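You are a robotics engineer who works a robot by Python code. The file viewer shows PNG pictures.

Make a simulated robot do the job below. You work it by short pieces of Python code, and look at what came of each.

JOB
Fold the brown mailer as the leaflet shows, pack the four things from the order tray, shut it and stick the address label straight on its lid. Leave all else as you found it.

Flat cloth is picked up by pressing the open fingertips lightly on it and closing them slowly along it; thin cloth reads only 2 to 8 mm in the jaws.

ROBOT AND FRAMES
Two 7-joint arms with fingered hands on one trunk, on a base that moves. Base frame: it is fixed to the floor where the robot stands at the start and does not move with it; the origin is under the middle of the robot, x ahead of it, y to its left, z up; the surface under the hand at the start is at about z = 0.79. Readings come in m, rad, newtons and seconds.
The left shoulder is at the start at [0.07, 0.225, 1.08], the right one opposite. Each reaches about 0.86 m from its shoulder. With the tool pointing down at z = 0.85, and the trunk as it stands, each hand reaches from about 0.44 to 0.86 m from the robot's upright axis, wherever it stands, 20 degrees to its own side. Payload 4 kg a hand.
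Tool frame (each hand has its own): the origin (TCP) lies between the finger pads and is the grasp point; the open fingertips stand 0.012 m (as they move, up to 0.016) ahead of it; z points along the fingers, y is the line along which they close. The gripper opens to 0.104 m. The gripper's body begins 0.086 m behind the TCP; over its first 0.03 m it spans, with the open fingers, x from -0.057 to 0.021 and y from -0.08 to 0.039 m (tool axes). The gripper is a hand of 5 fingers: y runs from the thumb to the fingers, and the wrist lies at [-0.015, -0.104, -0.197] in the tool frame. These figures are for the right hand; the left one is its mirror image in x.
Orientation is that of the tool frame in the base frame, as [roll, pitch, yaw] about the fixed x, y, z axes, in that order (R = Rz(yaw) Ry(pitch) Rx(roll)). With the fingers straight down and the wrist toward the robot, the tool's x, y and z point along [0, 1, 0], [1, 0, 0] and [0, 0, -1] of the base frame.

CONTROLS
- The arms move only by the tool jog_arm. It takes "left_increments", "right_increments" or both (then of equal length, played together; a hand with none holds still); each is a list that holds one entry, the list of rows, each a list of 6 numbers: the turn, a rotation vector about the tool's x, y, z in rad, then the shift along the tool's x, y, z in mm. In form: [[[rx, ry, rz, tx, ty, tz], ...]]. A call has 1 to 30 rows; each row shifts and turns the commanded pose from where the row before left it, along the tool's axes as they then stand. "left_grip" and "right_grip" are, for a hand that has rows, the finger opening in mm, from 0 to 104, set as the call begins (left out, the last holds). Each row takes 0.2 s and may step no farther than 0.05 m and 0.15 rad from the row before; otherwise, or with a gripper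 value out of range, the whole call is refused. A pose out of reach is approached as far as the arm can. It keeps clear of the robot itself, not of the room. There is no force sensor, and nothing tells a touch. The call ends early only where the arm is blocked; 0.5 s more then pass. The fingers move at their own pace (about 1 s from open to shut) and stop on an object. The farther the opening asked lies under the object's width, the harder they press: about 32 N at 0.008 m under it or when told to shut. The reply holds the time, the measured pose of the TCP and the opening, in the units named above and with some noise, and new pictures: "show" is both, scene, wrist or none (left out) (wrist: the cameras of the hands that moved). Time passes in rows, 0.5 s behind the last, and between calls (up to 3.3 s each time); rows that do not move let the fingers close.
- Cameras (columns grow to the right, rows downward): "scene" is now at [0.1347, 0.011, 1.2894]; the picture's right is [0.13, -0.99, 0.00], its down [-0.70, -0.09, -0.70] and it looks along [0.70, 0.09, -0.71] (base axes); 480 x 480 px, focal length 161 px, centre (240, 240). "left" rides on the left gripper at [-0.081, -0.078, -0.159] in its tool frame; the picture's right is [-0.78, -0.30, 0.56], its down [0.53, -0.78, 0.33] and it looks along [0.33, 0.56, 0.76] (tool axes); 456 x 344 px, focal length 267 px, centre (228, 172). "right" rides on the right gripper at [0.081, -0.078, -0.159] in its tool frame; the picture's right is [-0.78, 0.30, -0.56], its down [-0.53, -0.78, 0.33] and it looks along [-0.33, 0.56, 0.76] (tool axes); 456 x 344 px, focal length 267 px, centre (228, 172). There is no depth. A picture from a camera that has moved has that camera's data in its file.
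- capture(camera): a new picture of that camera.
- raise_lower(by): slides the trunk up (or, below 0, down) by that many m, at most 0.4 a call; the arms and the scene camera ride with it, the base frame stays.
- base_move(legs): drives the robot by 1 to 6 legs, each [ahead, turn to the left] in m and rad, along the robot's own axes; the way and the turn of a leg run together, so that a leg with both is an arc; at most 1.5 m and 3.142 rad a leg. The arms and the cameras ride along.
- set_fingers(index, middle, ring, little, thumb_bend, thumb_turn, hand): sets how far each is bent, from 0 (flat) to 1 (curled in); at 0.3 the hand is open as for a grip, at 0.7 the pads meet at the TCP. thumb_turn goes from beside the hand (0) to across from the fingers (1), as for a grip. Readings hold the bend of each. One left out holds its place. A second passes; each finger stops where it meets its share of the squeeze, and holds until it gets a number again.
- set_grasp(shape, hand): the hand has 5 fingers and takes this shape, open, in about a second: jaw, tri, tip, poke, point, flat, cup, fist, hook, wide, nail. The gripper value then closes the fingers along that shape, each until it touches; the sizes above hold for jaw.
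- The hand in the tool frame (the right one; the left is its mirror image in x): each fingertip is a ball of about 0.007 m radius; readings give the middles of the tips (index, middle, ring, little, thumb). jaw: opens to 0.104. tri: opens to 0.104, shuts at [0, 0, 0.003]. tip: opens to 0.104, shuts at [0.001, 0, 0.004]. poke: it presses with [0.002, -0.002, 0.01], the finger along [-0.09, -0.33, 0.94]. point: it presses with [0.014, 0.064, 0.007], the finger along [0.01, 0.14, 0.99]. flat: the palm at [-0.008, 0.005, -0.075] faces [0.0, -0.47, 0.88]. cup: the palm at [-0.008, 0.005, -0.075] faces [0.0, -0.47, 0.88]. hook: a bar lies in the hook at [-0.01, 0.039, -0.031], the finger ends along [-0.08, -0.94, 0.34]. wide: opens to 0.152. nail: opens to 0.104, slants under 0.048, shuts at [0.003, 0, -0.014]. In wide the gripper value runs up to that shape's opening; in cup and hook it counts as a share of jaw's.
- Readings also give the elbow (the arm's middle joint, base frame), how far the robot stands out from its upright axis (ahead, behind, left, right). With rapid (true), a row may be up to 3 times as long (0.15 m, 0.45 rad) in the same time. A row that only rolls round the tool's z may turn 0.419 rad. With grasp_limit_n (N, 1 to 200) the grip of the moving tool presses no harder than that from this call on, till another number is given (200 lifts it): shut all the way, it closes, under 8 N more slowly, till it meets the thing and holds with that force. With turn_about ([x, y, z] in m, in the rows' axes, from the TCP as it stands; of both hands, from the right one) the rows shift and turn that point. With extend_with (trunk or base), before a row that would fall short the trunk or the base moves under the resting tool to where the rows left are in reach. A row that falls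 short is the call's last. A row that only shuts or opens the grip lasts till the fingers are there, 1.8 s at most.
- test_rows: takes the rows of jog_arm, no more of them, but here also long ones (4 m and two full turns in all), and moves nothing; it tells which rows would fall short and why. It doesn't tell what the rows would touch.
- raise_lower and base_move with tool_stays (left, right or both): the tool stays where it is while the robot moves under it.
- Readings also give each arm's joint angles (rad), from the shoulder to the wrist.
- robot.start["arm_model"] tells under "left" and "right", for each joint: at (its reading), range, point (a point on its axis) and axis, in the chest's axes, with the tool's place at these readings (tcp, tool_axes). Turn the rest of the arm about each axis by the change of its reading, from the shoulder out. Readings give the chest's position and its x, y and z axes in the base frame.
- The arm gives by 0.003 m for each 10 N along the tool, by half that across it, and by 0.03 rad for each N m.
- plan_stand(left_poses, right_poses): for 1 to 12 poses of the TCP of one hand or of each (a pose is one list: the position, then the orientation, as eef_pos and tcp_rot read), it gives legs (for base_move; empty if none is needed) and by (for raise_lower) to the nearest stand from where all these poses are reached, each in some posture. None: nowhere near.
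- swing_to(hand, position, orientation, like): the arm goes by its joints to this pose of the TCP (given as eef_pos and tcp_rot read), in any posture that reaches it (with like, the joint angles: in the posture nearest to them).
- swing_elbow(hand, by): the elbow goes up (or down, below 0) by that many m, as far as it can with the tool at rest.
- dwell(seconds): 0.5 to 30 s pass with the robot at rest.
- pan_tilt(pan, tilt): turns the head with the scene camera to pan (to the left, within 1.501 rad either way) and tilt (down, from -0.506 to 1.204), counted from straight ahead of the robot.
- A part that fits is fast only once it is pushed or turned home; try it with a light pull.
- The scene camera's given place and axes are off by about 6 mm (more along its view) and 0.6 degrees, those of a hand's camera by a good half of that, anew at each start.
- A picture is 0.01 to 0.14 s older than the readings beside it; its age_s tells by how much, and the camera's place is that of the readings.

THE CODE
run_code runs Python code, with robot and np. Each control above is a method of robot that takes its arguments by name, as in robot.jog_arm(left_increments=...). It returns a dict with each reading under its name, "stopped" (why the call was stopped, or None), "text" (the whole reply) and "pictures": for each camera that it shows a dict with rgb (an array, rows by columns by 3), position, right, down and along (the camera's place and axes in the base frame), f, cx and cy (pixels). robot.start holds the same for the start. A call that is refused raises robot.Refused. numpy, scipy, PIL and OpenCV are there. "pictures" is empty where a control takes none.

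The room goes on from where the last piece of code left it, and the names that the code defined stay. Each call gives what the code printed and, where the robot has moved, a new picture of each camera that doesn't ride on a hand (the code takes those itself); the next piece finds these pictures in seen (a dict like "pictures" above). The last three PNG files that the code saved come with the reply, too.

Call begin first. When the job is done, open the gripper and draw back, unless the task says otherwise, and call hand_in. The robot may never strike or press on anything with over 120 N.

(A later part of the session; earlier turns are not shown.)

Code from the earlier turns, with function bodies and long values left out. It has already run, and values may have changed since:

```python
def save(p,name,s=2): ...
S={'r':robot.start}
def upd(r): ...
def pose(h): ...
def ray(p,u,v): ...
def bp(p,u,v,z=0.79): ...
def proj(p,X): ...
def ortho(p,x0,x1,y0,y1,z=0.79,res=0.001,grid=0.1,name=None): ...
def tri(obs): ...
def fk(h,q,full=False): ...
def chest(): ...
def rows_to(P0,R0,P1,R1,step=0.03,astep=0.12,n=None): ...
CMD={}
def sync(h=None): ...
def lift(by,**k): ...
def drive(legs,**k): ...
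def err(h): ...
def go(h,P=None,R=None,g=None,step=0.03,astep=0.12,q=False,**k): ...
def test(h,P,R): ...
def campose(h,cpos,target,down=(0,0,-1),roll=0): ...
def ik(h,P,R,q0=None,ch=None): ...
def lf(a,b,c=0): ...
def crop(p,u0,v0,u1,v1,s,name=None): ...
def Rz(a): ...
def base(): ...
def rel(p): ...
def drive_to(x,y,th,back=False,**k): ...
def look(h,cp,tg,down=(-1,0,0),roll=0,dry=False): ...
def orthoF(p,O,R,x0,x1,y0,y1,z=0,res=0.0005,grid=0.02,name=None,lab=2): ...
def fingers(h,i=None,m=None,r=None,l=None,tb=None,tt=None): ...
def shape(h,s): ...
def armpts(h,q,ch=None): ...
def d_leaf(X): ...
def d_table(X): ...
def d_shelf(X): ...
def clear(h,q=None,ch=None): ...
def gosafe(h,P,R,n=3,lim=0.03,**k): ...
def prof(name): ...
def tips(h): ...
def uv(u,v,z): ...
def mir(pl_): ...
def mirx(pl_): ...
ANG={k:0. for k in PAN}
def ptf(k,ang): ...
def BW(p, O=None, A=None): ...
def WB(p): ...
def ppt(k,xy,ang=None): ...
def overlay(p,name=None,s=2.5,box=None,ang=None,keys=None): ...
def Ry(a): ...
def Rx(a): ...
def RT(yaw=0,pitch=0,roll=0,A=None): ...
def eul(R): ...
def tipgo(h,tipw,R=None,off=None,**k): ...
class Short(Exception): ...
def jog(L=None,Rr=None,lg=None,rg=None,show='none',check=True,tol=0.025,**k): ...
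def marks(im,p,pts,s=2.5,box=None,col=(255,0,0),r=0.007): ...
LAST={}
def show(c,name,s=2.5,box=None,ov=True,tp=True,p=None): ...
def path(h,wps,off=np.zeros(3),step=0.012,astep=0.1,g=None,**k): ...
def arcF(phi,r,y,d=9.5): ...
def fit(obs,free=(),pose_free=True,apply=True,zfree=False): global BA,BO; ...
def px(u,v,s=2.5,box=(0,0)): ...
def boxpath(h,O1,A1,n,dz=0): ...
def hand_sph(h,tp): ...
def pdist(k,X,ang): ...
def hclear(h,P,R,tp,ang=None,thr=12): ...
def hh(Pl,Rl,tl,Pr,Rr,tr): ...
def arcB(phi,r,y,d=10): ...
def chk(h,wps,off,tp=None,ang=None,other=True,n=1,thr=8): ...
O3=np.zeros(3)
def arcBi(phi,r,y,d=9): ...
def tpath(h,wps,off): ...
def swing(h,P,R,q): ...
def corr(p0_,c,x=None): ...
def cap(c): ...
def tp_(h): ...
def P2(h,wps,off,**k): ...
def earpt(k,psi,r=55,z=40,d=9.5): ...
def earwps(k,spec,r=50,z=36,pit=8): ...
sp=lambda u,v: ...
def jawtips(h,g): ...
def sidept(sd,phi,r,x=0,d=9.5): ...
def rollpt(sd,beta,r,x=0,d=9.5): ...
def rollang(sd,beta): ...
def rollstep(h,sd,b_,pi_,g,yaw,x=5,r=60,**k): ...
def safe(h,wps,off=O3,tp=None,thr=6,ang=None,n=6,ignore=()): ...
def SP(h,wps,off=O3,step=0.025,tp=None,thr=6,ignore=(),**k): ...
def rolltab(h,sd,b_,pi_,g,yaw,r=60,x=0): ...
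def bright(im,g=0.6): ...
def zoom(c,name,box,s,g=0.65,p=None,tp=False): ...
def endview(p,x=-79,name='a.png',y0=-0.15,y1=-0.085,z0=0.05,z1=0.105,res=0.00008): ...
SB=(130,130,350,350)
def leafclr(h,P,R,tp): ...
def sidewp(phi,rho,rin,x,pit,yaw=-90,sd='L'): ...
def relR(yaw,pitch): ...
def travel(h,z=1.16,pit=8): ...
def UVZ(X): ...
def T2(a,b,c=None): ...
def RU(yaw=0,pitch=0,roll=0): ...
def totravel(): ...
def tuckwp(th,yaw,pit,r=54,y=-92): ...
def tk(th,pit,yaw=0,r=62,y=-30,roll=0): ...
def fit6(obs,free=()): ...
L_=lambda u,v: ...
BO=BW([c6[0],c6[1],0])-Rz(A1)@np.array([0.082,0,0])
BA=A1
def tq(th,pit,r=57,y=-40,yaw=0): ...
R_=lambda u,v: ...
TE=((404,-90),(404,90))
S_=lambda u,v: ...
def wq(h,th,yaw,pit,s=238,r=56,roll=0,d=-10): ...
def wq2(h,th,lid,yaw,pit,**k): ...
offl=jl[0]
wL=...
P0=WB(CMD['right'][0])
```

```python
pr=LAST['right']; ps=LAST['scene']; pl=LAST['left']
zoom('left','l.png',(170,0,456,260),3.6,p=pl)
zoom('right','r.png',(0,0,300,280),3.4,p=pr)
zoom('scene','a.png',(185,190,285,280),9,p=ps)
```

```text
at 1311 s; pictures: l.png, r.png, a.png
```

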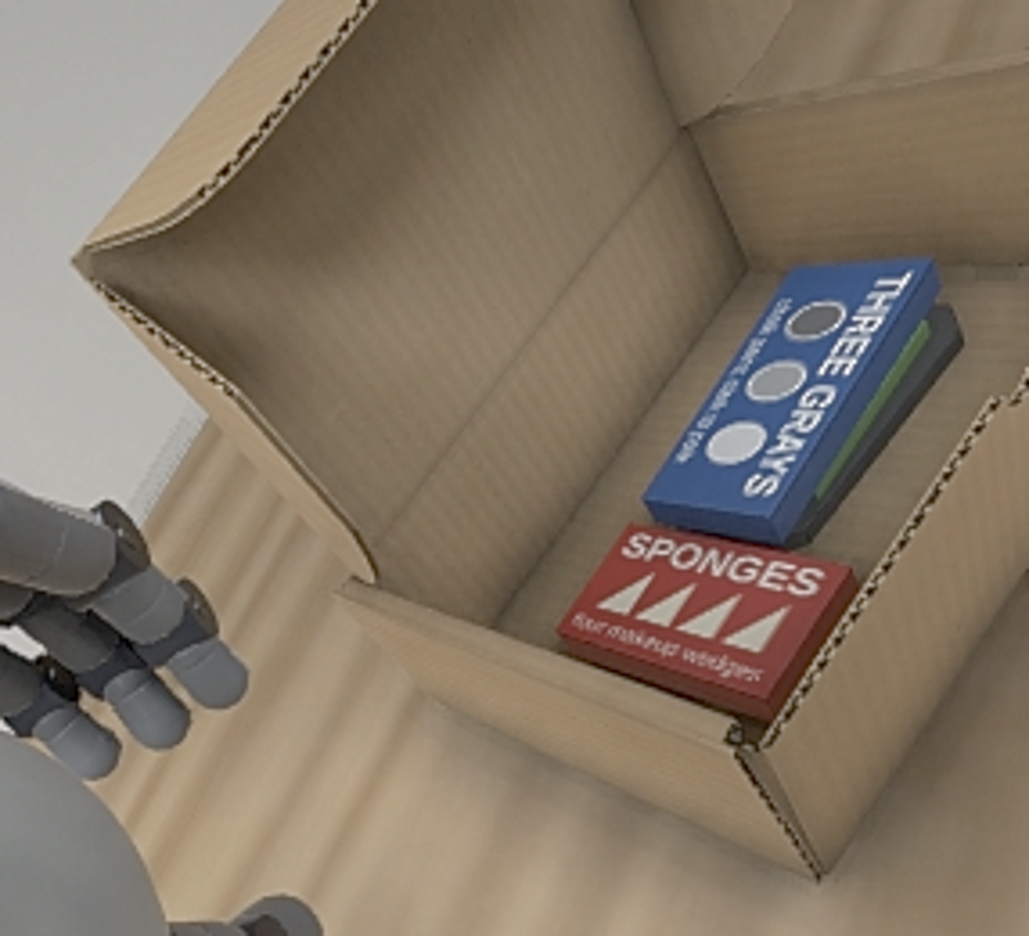

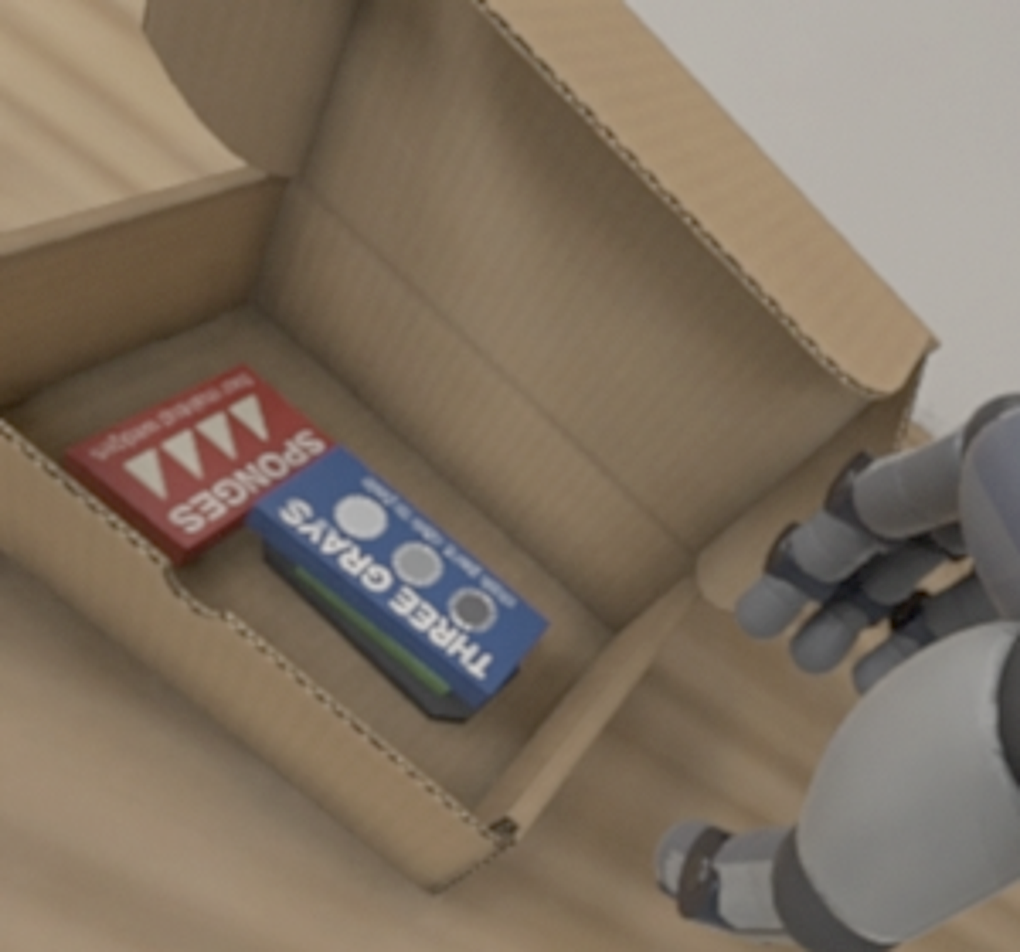

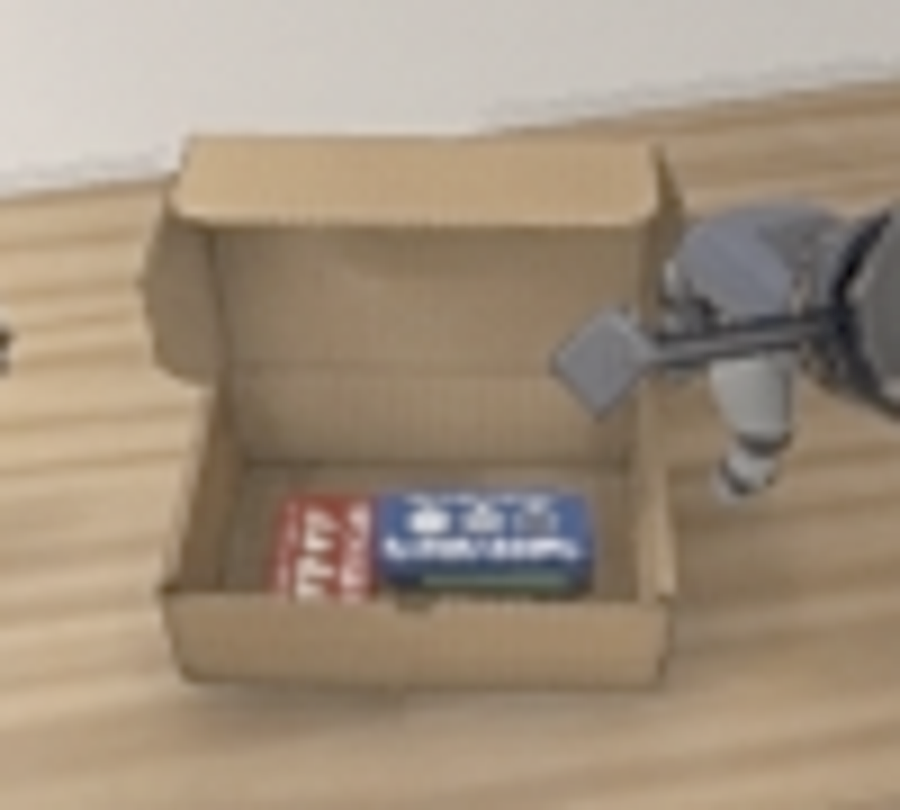

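```python
L_=lambda u,v:px(u,v,3.6,(170,0)); R3=lambda u,v:px(u,v,3.4); S9=lambda u,v:px(u,v,9,(185,190))
obs=[(pl,'base',(-84,129,-2),L_(820,878)),(pl,'L',(-83,211,-1.5),L_(737,753)),(pl,'L',(83,211,-1.5),L_(338,590)),(pl,'lid',(326,118),L_(75,259)),(pl,'base',(81,-120),L_(748,268)),(pl,'WL',(291,192),L_(237,388)),(pl,'T',TE,L_(300,90)),
(pr,'base',(-84,-129,-2),R3(435,892)),(pr,'lid',(326,-118),R3(938,345)),(pr,'base',(81,-120),R3(613,630)),(pr,'base',(81,120),R3(252,300)),(pr,'T',TE,R3(700,235)),
(ps,'F',(-165.5,127),S9(162,590)),(ps,'F',(-165.5,-127),S9(673,600)),(ps,'base',(-84,128,-2),S9(185,678)),(ps,'base',(-84,-128,-2),S9(660,684)),(ps,'lid',(326,116),S9(190,135)),(ps,'lid',(326,-116),S9(660,143)),(ps,'T',TE,S9(420,224))]
fit(obs,free=('lid','WL','F','T'))
print(BO,np.degrees(BA))
def lq(phi,pit,sf,y=-12,yaw=0,d=-9.5):
    return (BW(ppt('lid',(326-sf,y,d),{**ANG,'lid':phi})[0]),RT(yaw,pit),{'lid':max(phi,ANG['lid'])})
jt=jawtips('right',104); off=jt[1]
wc=[lq(-3,0,20),lq(6,0,20),lq(14,0,23),lq(22,0,26),lq(30,1,29),lq(38,3,32),lq(46,5,35),lq(53,7,37)]
appc=[(BW([-20,-100,300]),RT(5,5)),(BW([100,-12,290]),RT(0,0))]
chk('right',appc+wc,off,tp=jt,thr=10); print(tpath('right',appc+wc,off))
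show('left','l.png',s=2.2,p=pl); show('right','r.png',s=2.2,p=pr)
```

```text
shift [ 0.1 -4.6 -3.1  0. ] {'lid': np.float64(6.7), 'WL': np.float64(79.4), 'F': np.float64(89.5), 'T': np.float64(84.6)} res [ 1.3  1.1 -2.  -2.4 -2.9 -0.1 -2.6 -1.6 -2.5  1.8  2.4  2.3  0.1 -1.8  4.8  4.6 -2.1  2.1  1.4 -1.3 -0.5 -0.4 -0.1  0.2 -0.3 -0.2 -0.   1.5 -0.2
  1.5 -0.5  0.3 -0.5 -0.1  1.2]
[ 0.7455 -0.4312  0.793 ] 6.301109404761081
0 [ -20. -100.  300.] {}   
1 [100. -12. 290.] {}   
2 [111. -12. 222.] {'T': (-6, 'thumb')}   
3 [ 89. -12. 224.] {'lid': (-5, 'idx'), 'T': (-4, 'idx')}   
4 [ 69. -12. 220.] {'lid': (-4, 'idx'), 'T': (-4, 'idx')}   
5 [ 52. -12. 214.] {'lid': (-2, 'idx'), 'T': (-1, 'idx')}   
6 [ 35. -12. 205.] {'lid': (-1, 'idx'), 'T': (3, 'idx')}   
7 [ 20. -12. 194.] {'lid': (-1, 'idx'), 'T': (7, 'idx')}   
8 [  8. -12. 182.] {'lid': (-1, 'idx')}   
9 [ -2. -12. 170.] {'lid': (-1, 'idx')}   
every row is in reach
at 1311 s; pictures: scene, l.png, r.png
```

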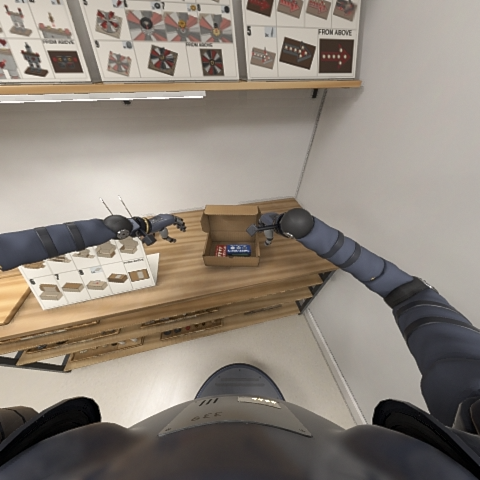

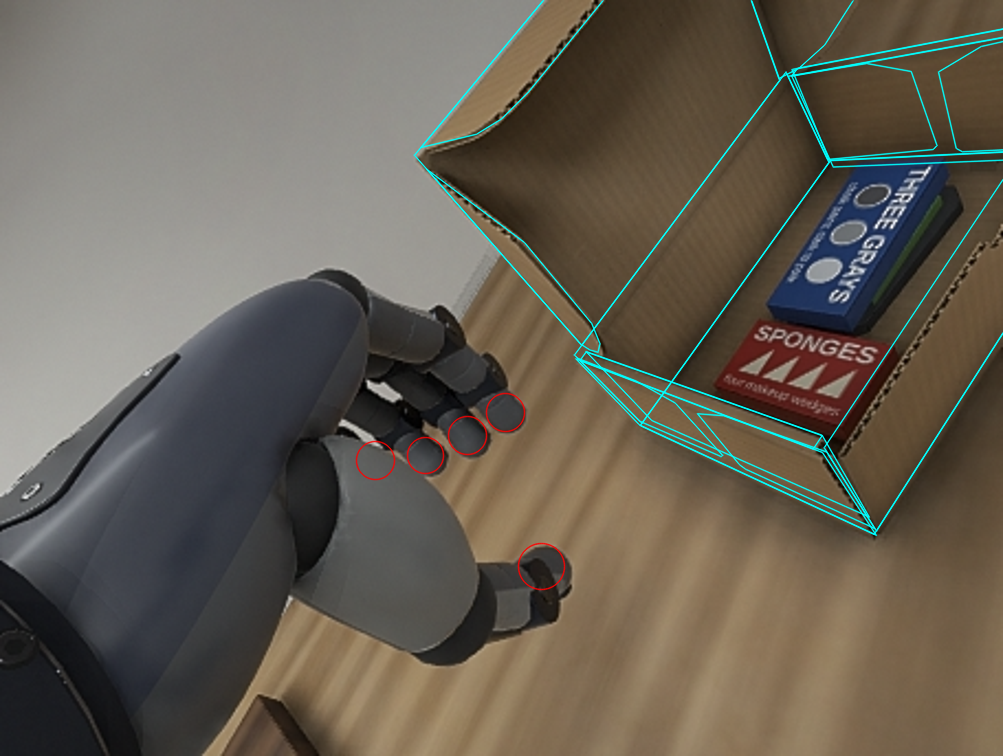

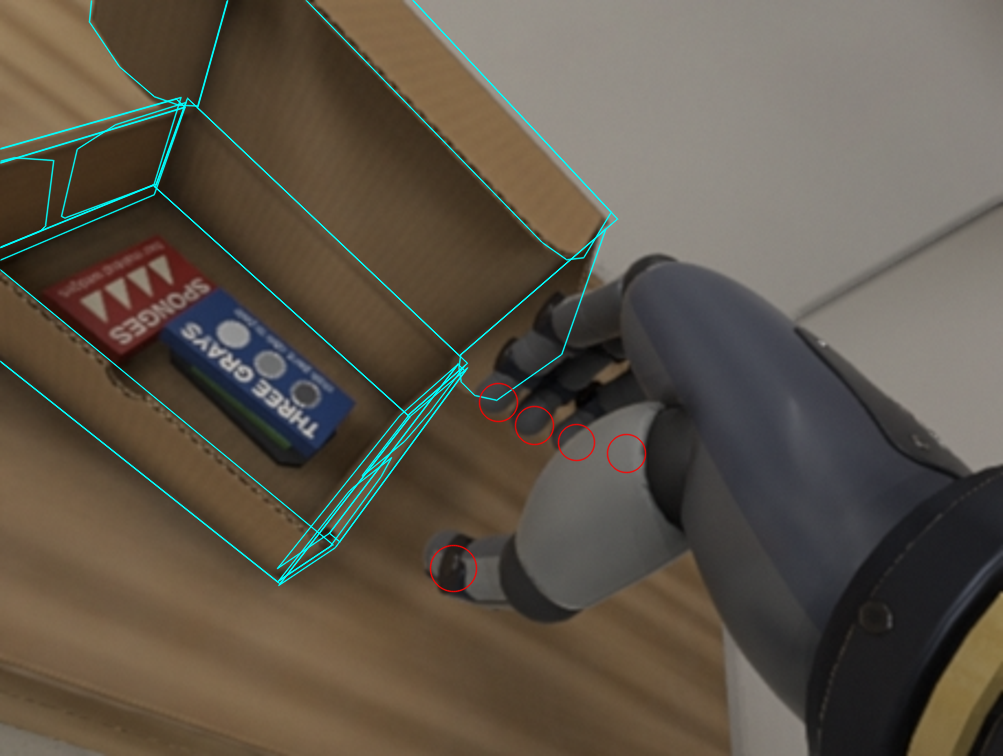

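```python
wc=[lq(3,-3,20),lq(8,-3,20),lq(14,-2,23),lq(22,0,26),lq(29,1,29),lq(35,2,31)]
appc=[(BW([-20,-100,300]),RT(5,5)),(BW([96,-12,290]),RT(0,-3))]
SP('right',appc,off,g=104,tp=jt)
P2('right',wc[:1],off,step=0.012)
P2('right',wc[1:],off,step=0.006,astep=0.06)
ANG['lid']=35
print(WB(tips('right')).round(1),err('right'))
show('left','l.png',s=2.2); show('right','r.png',s=2.2); show('scene','a.png',s=4,box=SB)
```

```text
[[ 21.    5.2 196. ]
 [ 27.9 -11.1 196.4]
 [ 29.1 -28.1 199.6]
 [ 26.5 -44.3 220.6]
 [-90.5  -0.2 195.8]] (array([ 2.6,  0.4, -0.8]), array([ 0.1,  0.1, -0.2]))
at 1319 s; pictures: scene, l.png, r.png, a.png
```

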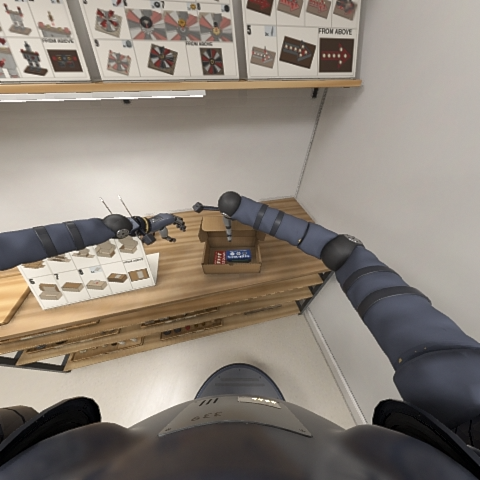

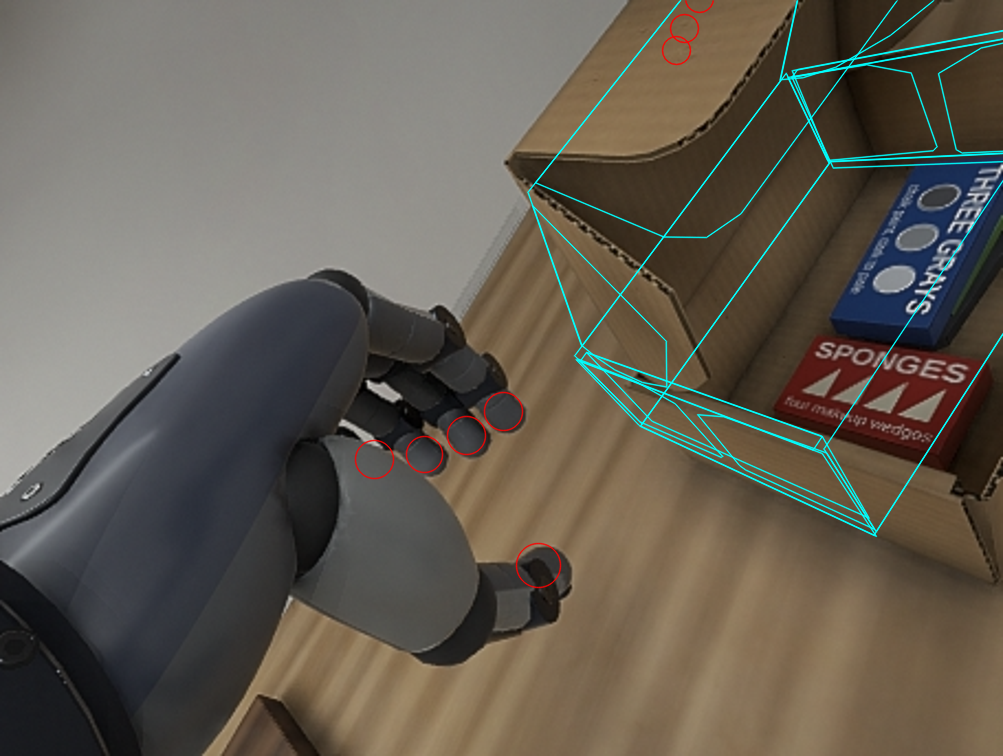

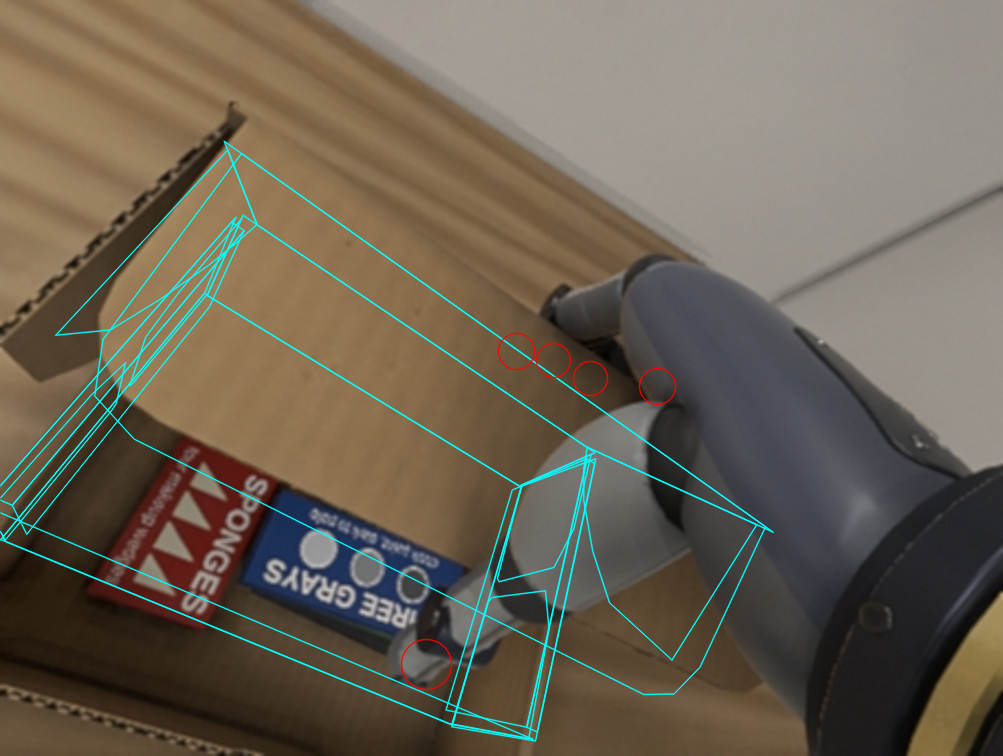

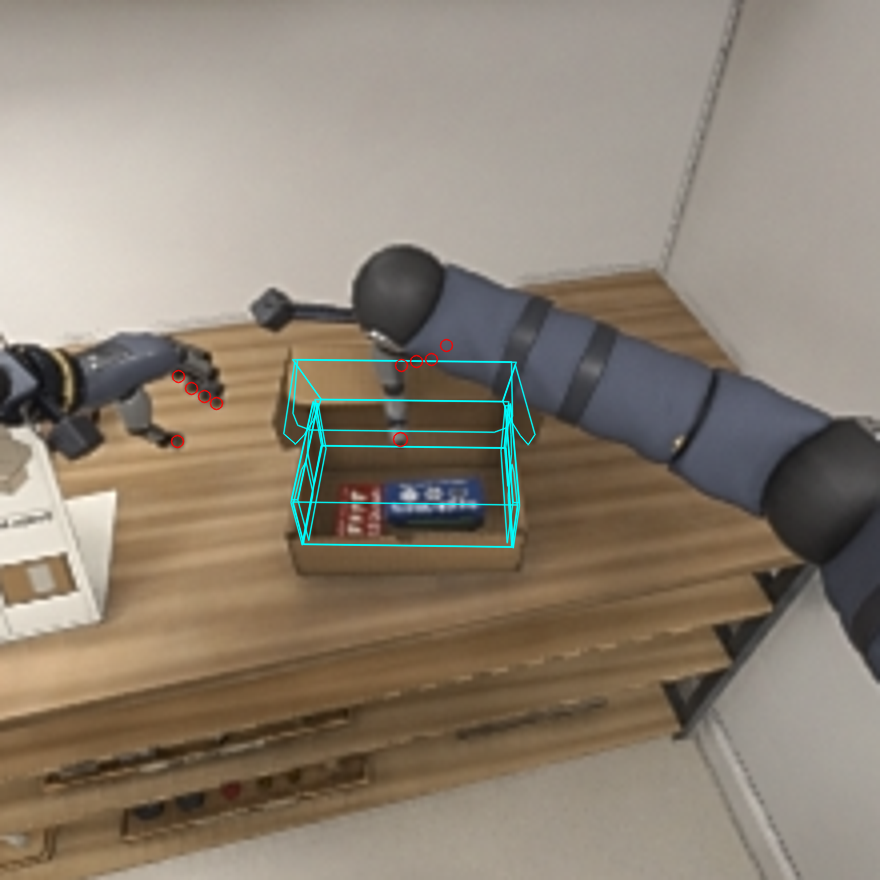

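```python
pr=LAST['right']; ps=LAST['scene']; pl=LAST['left']
obs=[(pl,'base',(-84,129,-2),R_(996,582)),(pl,'L',(-83,211,-1.5),R_(963,500)),(pl,'L',(83,211,-1.5),R_(624,381)),(pl,'lid',(326,118),R_(507,163)),(pl,'base',(81,-120),R_(876,152)),(pl,'WL',(291,192),R_(672,293)),(pl,'T',TE,R_(755,70)),
(pr,'lid',(326,118),R_(238,108)),(pr,'T',TE,R_(300,490)),
(ps,'F',(-165.5,127),S_(287,534)),(ps,'F',(-165.5,-127),S_(525,532)),(ps,'base',(-84,128,-2),S_(299,572)),(ps,'base',(-84,-128,-2),S_(519,570))]
ANG['lid']=18
fit(obs,free=('lid','WL','T'))
print(BO,np.degrees(BA),UVZ(BW([[-84,128,0],[-84,-128,0]])))
Rk,tk_=ptf('lid',ANG); print(((WB(tips('right'))-tk_)@Rk).round(1))
def cg(phi,T,sf=36,rt=38,y=-6):
    a={**ANG,'lid':phi,'T':T}
    F=ppt('lid',(326-sf,y,-9.5),a)[0]; Tb=ppt('T',(326+rt,y,-9.5),a)[0]
    d=F-Tb; L=np.hypot(d[0],d[2]); pit=np.degrees(np.arctan2(d[2],d[0])); R=RT(0,pit)
    P=BW((F+Tb)/2)-R@np.array([0,0,0.004])
    return P,R,{'lid':phi,'T':T},L-15,pit
for phi,T in [(18,70),(18,85),(18,104),(30,104),(45,104),(55,104),(62,104),(68,104),(72,100)]:
    P,R,a,g,pit=cg(phi,T); q,e1,e2=ik('right',P,R)
    print(phi,T,WB(P).round(),round(g,1),round(pit,1),q.round(2),round(e1,4),hclear('right',P,R,jawtips('right',g),a,8),'tip',ppt('T',(404,0,-2.6),{**ANG,**a}).round())
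show('left','l.png',s=2.2,p=pl); show('right','r.png',s=2.2,p=pr)
```

```text
shift [-41.4  -7.5   2.2  -0. ] {'lid': np.float64(18.0), 'WL': np.float64(78.2), 'T': np.float64(86.8)} res [ 1.4 -0.2 -2.2 -3.8 -0.2 -0.3 -1.3 -4.7 -0.2  6.9 -1.9 -1.9 -1.1  0.4 -4.1  5.5  0.6  0.5  0.2 -0.   0.4  1.9  0.2  1.4]
[ 0.7041 -0.4386  0.793 ] 8.469832303897695 [[ 451.3 -514.   793. ]
 [ 398.4 -764.4  793. ]]
[[280.3   5.7  -6.8]
 [279.1 -10.9 -13. ]
 [281.9 -27.9 -14.2]
 [303.1 -44.  -16.6]
 [308.9   4.5 101.1]]
18 70 [ 38.  -6. 232.] 56.5 -39.1 [ 1.55 -0.31 -1.13  0.13  1.13 -1.55  0.41] 0.0171 {'lid': (0, 'idx'), 'T': (0, 'thumb')} tip [[-33.   0. 248.]]
18 85 [ 37.  -6. 227.] 52.4 -31.4 [ 1.54 -0.33 -1.03  0.13  0.98 -1.5   0.42] 0.004 {'lid': (-1, 'idx'), 'T': (0, 'thumb')} tip [[-32.   0. 227.]]
18 104 [ 37.  -6. 221.] 45.6 -21.5 [ 1.39 -0.1  -1.08  0.71  0.89 -1.54  0.68] 0.0 {'lid': (-1, 'idx'), 'T': (0, 'thumb')} tip [[-25.   0. 203.]]
30 104 [  9.  -6. 208.] 45.6 -9.5 [ 1.28  0.09 -1.19  1.22  0.77 -1.52  0.97] 0.0 {'lid': (-1, 'idx'), 'T': (0, 'thumb')} tip [[-47.   0. 177.]]
45 104 [-20.  -6. 183.] 45.6 5.5 [ 1.18  0.22 -1.32  1.57  0.49 -1.48  1.23] 0.0 {'lid': (-1, 'idx'), 'T': (0, 'thumb')} tip [[-67.   0. 139.]]
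55 104 [-36.  -6. 163.] 45.6 15.5 [ 1.11  0.26 -1.4   1.71  0.23 -1.47  1.37] 0.0 {'lid': (-1, 'idx'), 'T': (0, 'thumb')} tip [[-74.   0. 112.]]
62 104 [-45.  -6. 148.] 45.6 22.5 [ 1.05  0.28 -1.48  1.76  0.04 -1.46  1.46] 0.0 {'lid': (-1, 'idx'), 'T': (0, 'thumb')} tip [[-76.   0.  92.]]
68 104 [-51.  -6. 134.] 45.6 28.5 [ 1.01  0.28 -1.55  1.76 -0.13 -1.46  1.55] 0.0 {'lid': (-1, 'idx'), 'T': (0, 'thumb')} tip [[-77.   0.  75.]]
72 100 [-55.  -6. 125.] 47.1 30.4 [ 0.99  0.28 -1.58  1.76 -0.19 -1.46  1.59] 0.0 {'lid': (-1, 'idx'), 'T': (0, 'thumb')} tip [[-81.   0.  65.]]
at 1319 s; pictures: l.png, r.png
```

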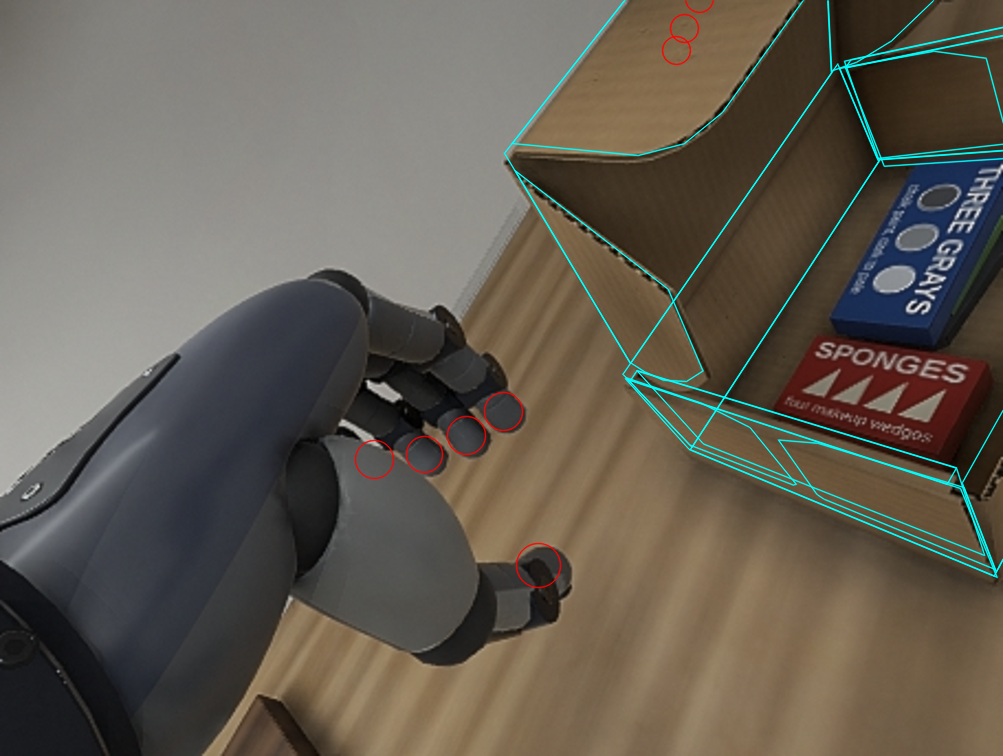

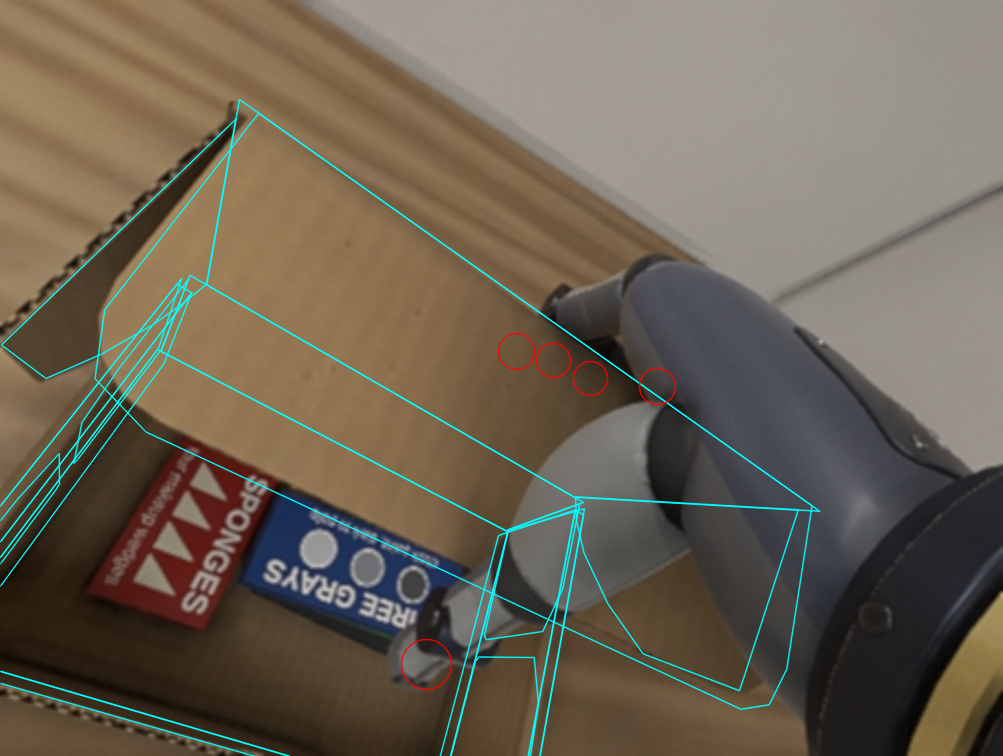

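```python
ANG['T']=86
P2('right',[lq(12,2,45),lq(3,0,43),lq(2,-4,25)],off,step=0.008)
ANG['lid']=9
for phi,T in [(9,86),(9,98),(18,100),(30,100),(45,100),(55,104),(62,105),(68,105),(72,100)]:
    P,R,a,g,pit=cg(phi,T,sf=22,rt=42); q,e1,e2=ik('right',P,R)
    print(phi,T,WB(P).round(),round(g,1),round(pit,1),q.round(2),round(e1,4),hclear('right',P,R,jawtips('right',g),a,8),'tip',ppt('T',(404,0,-2.6),{**ANG,**a}).round())
show('left','l.png',s=2.2); show('right','r.png',s=2.2)
```

```text
9 86 [ 56.  -6. 240.] 46.3 -28.1 [ 1.57 -0.32 -1.08  0.13  1.02 -1.44  0.42] 0.007 {'lid': (-1, 'idx'), 'T': (0, 'thumb')} tip [[ -8.   0. 243.]]
9 98 [ 55.  -6. 236.] 43.3 -20.0 [ 1.45 -0.16 -1.08  0.56  0.9  -1.48  0.62] 0.0 {'lid': (-1, 'idx'), 'T': (0, 'thumb')} tip [[ -7.   0. 227.]]
18 100 [ 32.  -6. 228.] 42.8 -9.6 [ 1.34  0.05 -1.17  1.09  0.8  -1.5   0.9 ] 0.0 {'lid': (-1, 'idx'), 'T': (0, 'thumb')} tip [[-27.   0. 208.]]
30 100 [  3.  -6. 214.] 42.8 2.4 [ 1.24  0.17 -1.24  1.45  0.59 -1.49  1.12] 0.0 {'lid': (-1, 'idx'), 'T': (0, 'thumb')} tip [[-50.   0. 182.]]
45 100 [-28.  -6. 188.] 42.8 17.4 [ 1.11  0.25 -1.35  1.72  0.22 -1.49  1.33] 0.0 {'lid': (-1, 'idx'), 'T': (0, 'thumb')} tip [[-71.   0. 143.]]
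55 104 [-43.  -6. 165.] 41.6 30.2 [ 1.02  0.28 -1.48  1.8  -0.13 -1.48  1.48] 0.0 {'lid': (-1, 'idx'), 'T': (0, 'thumb')} tip [[-74.   0. 112.]]
62 105 [-52.  -6. 149.] 41.3 37.9 [ 0.98  0.29 -1.59  1.79 -0.33 -1.49  1.6 ] 0.0 {'lid': (-1, 'idx'), 'T': (0, 'thumb')} tip [[-75.   0.  92.]]
68 105 [-58.  -6. 134.] 41.3 43.9 [ 0.96  0.28 -1.69  1.75 -0.48 -1.51  1.71] 0.0 {'lid': (-1, 'idx'), 'T': (0, 'thumb')} tip [[-75.   0.  75.]]
72 100 [-63.  -6. 125.] 42.8 44.4 [ 0.95  0.27 -1.71  1.74 -0.5  -1.52  1.74] 0.0 {'lid': (-1, 'idx'), 'T': (0, 'thumb')} tip [[-81.   0.  65.]]
at 1321 s; pictures: scene, l.png, r.png
```

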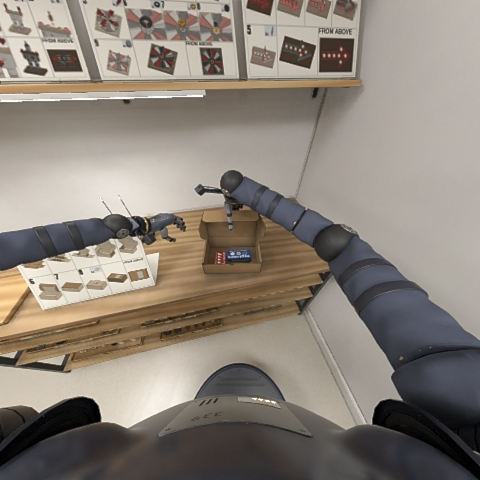

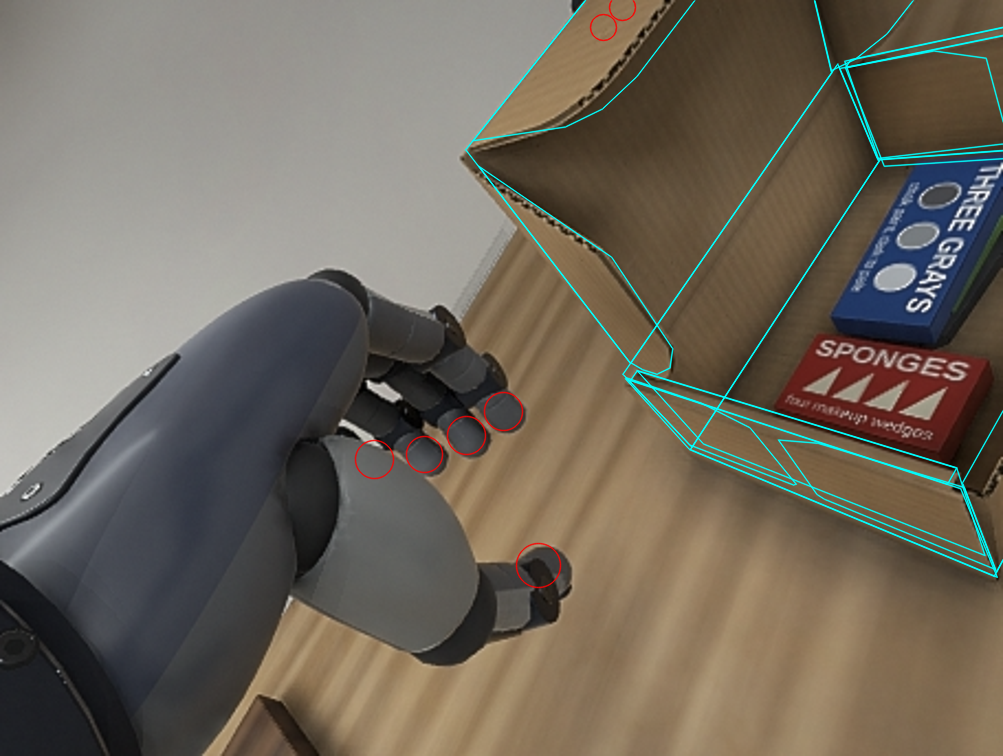

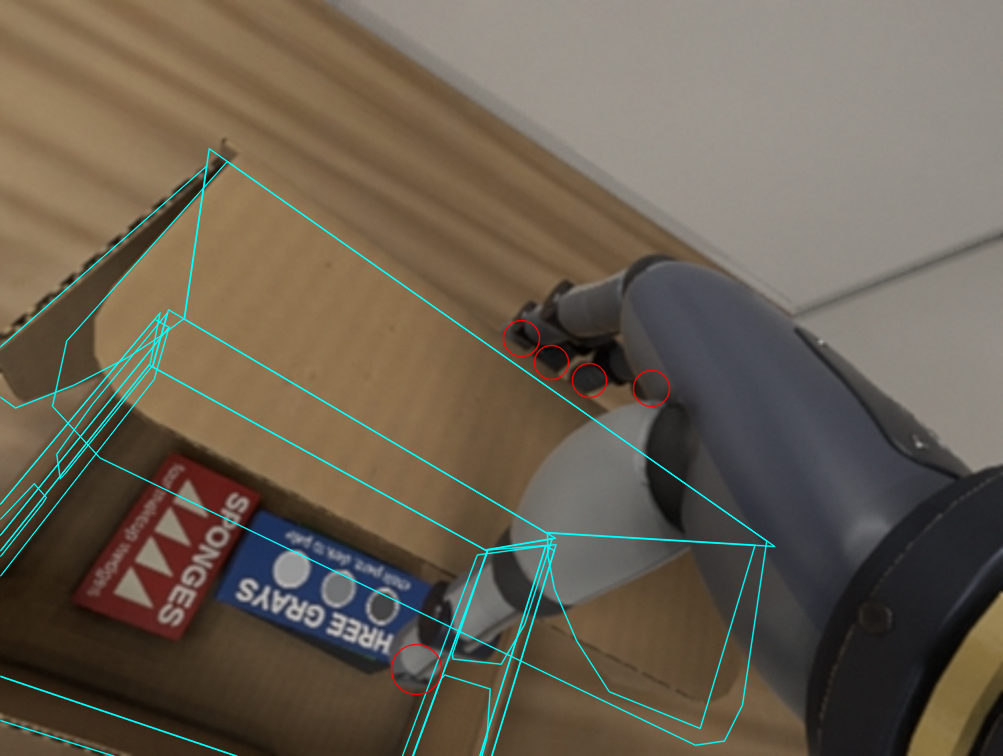

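```python
ANG['lid']=8; ANG['T']=82
KG=dict(sf=22,rt=42)
P,R,a,g,pit=cg(8,100,**KG); print(g,pit)
P0,R0=CMD['right']
P2('right',[(P0+[0,0,0.04],None),(P+[0,0,0.045],RT(0,-12))],O3,step=0.012)
go('right',g=43,q=True); upd(robot.dwell(seconds=0.5))
print(WB(tips('right')).round(1))
P2('right',[(P+Rz(BA)@np.array([0.003,0,0.022]),RT(0,-16)),(P,R)],O3,step=0.006)
print(WB(tips('right')).round(1),err('right'))
ANG['T']=100
show('left','l0.png',s=2.2)
P2('right',[cg(p_,100,**KG)[:2] for p_ in (13,18,24,30)],O3,step=0.006,astep=0.06)
ANG['lid']=30
print(WB(tips('right')).round(1),err('right'))
show('left','l.png',s=2.2); show('scene','a.png',s=4,box=SB)
```

```text
42.76216660932346 -19.61873259857219
[[ 84.9  -0.1 268.9]
 [ 84.5 -16.8 269.2]
 [ 88.  -33.  271.6]
 [ 91.2 -48.5 284.9]
 [ 29.1  -5.8 282.4]]
[[ 82.5   1.  221. ]
 [ 82.2 -15.7 221.3]
 [ 85.9 -31.9 223.2]
 [ 90.8 -47.3 236. ]
 [ 26.1  -4.5 242.5]] (array([-0.6,  1.2, -1.4]), array([ 0.1,  0. , -0. ]))
[[ 32.5   1.1 212.6]
 [ 32.9 -16.4 213.6]
 [ 34.  -31.6 216.5]
 [ 33.7 -47.  230.2]
 [-26.1  -4.6 211.7]] (array([0.3, 1.6, 2.1]), array([ 0. , -0.1, -0.1]))
at 1330 s; pictures: scene, l0.png, l.png, a.png
```

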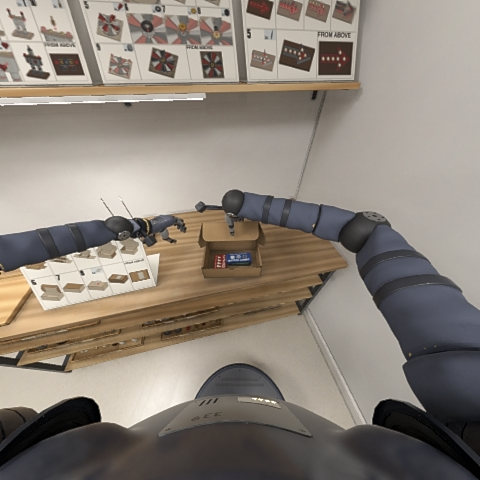

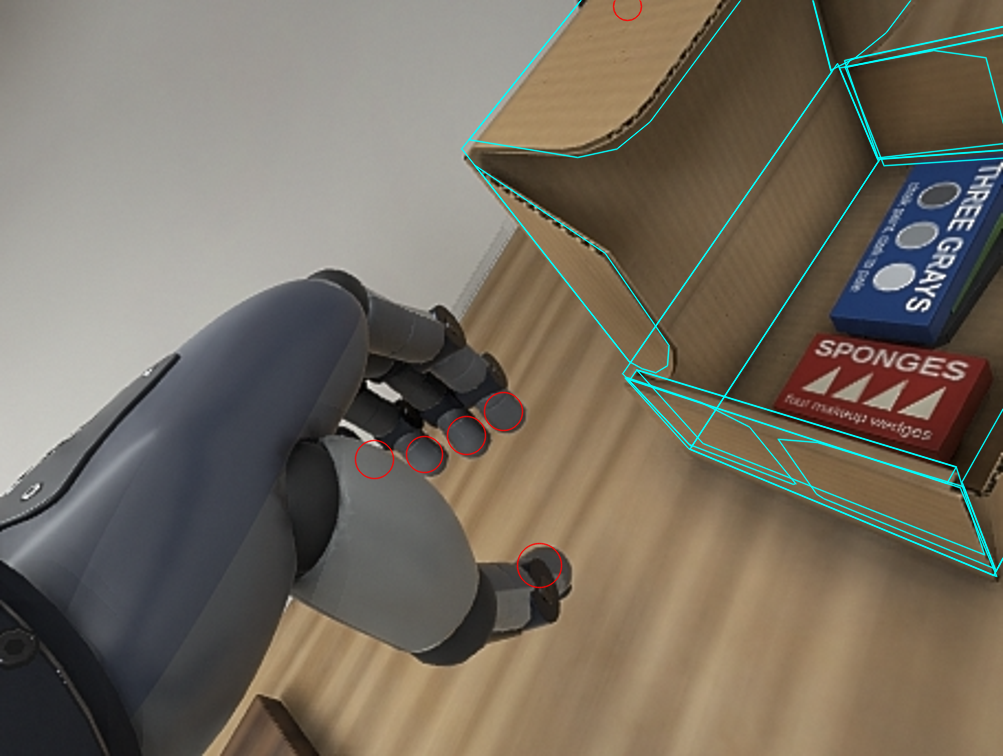

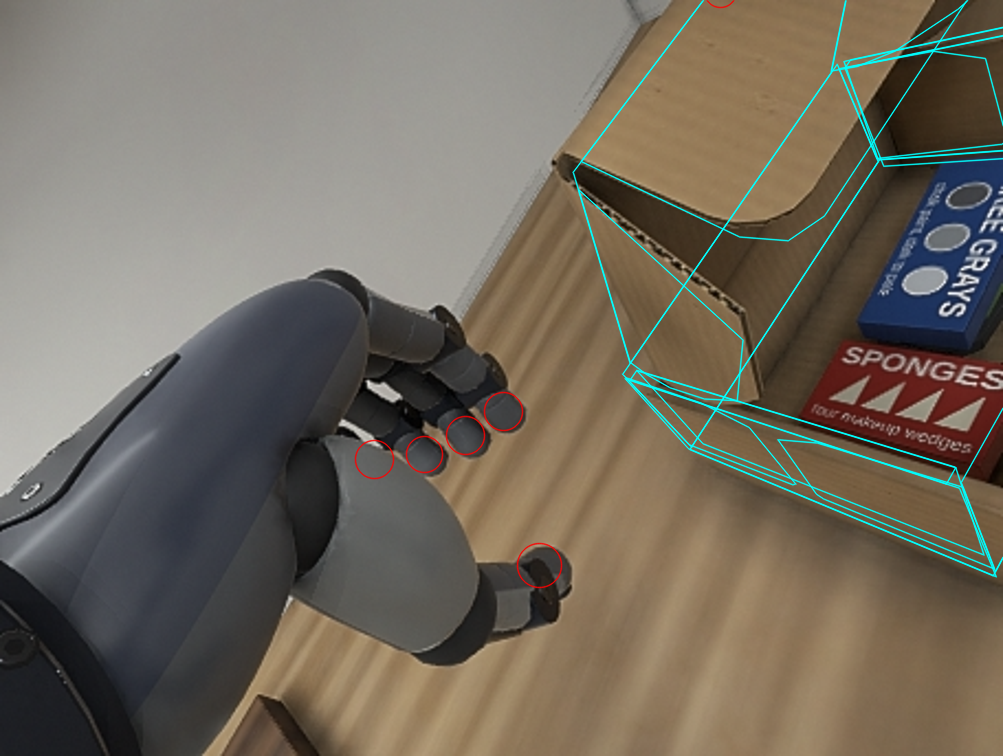

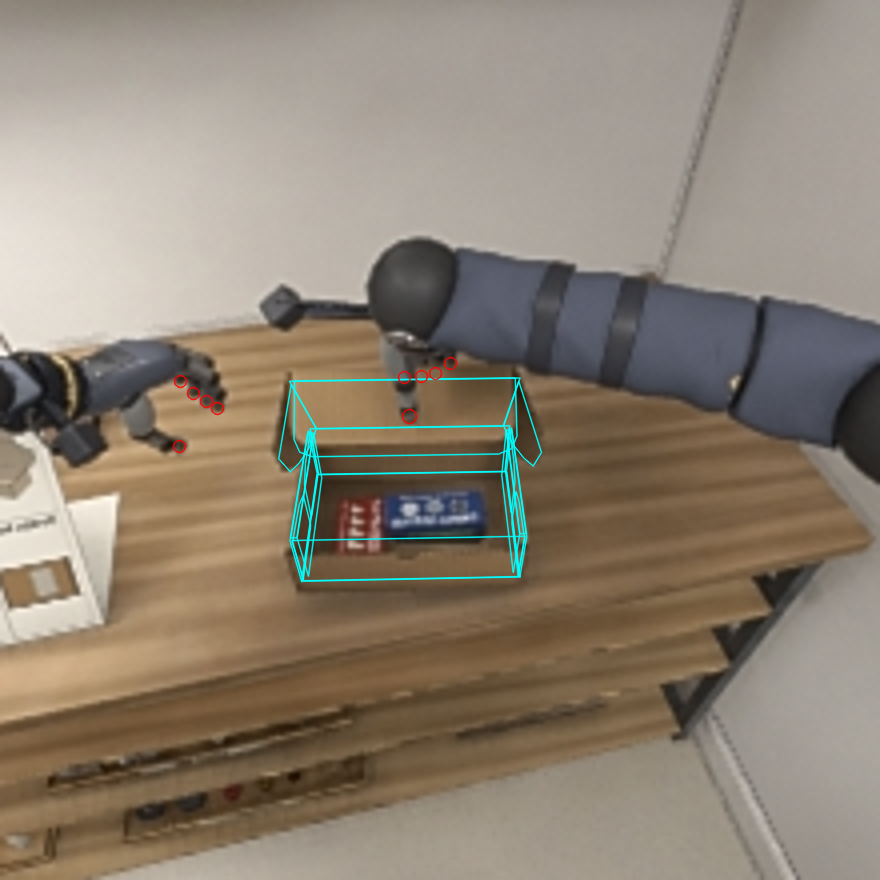

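```python
pl=LAST['left']
zoom('left','l.png',(270,130,380,215),9,p=pl)
zoom('right','r.png',(0,0,456,344),2.2)
zoom('scene','a.png',(190,215,280,285),10)
```

```text
at 1330 s; pictures: l.png, r.png, a.png
```

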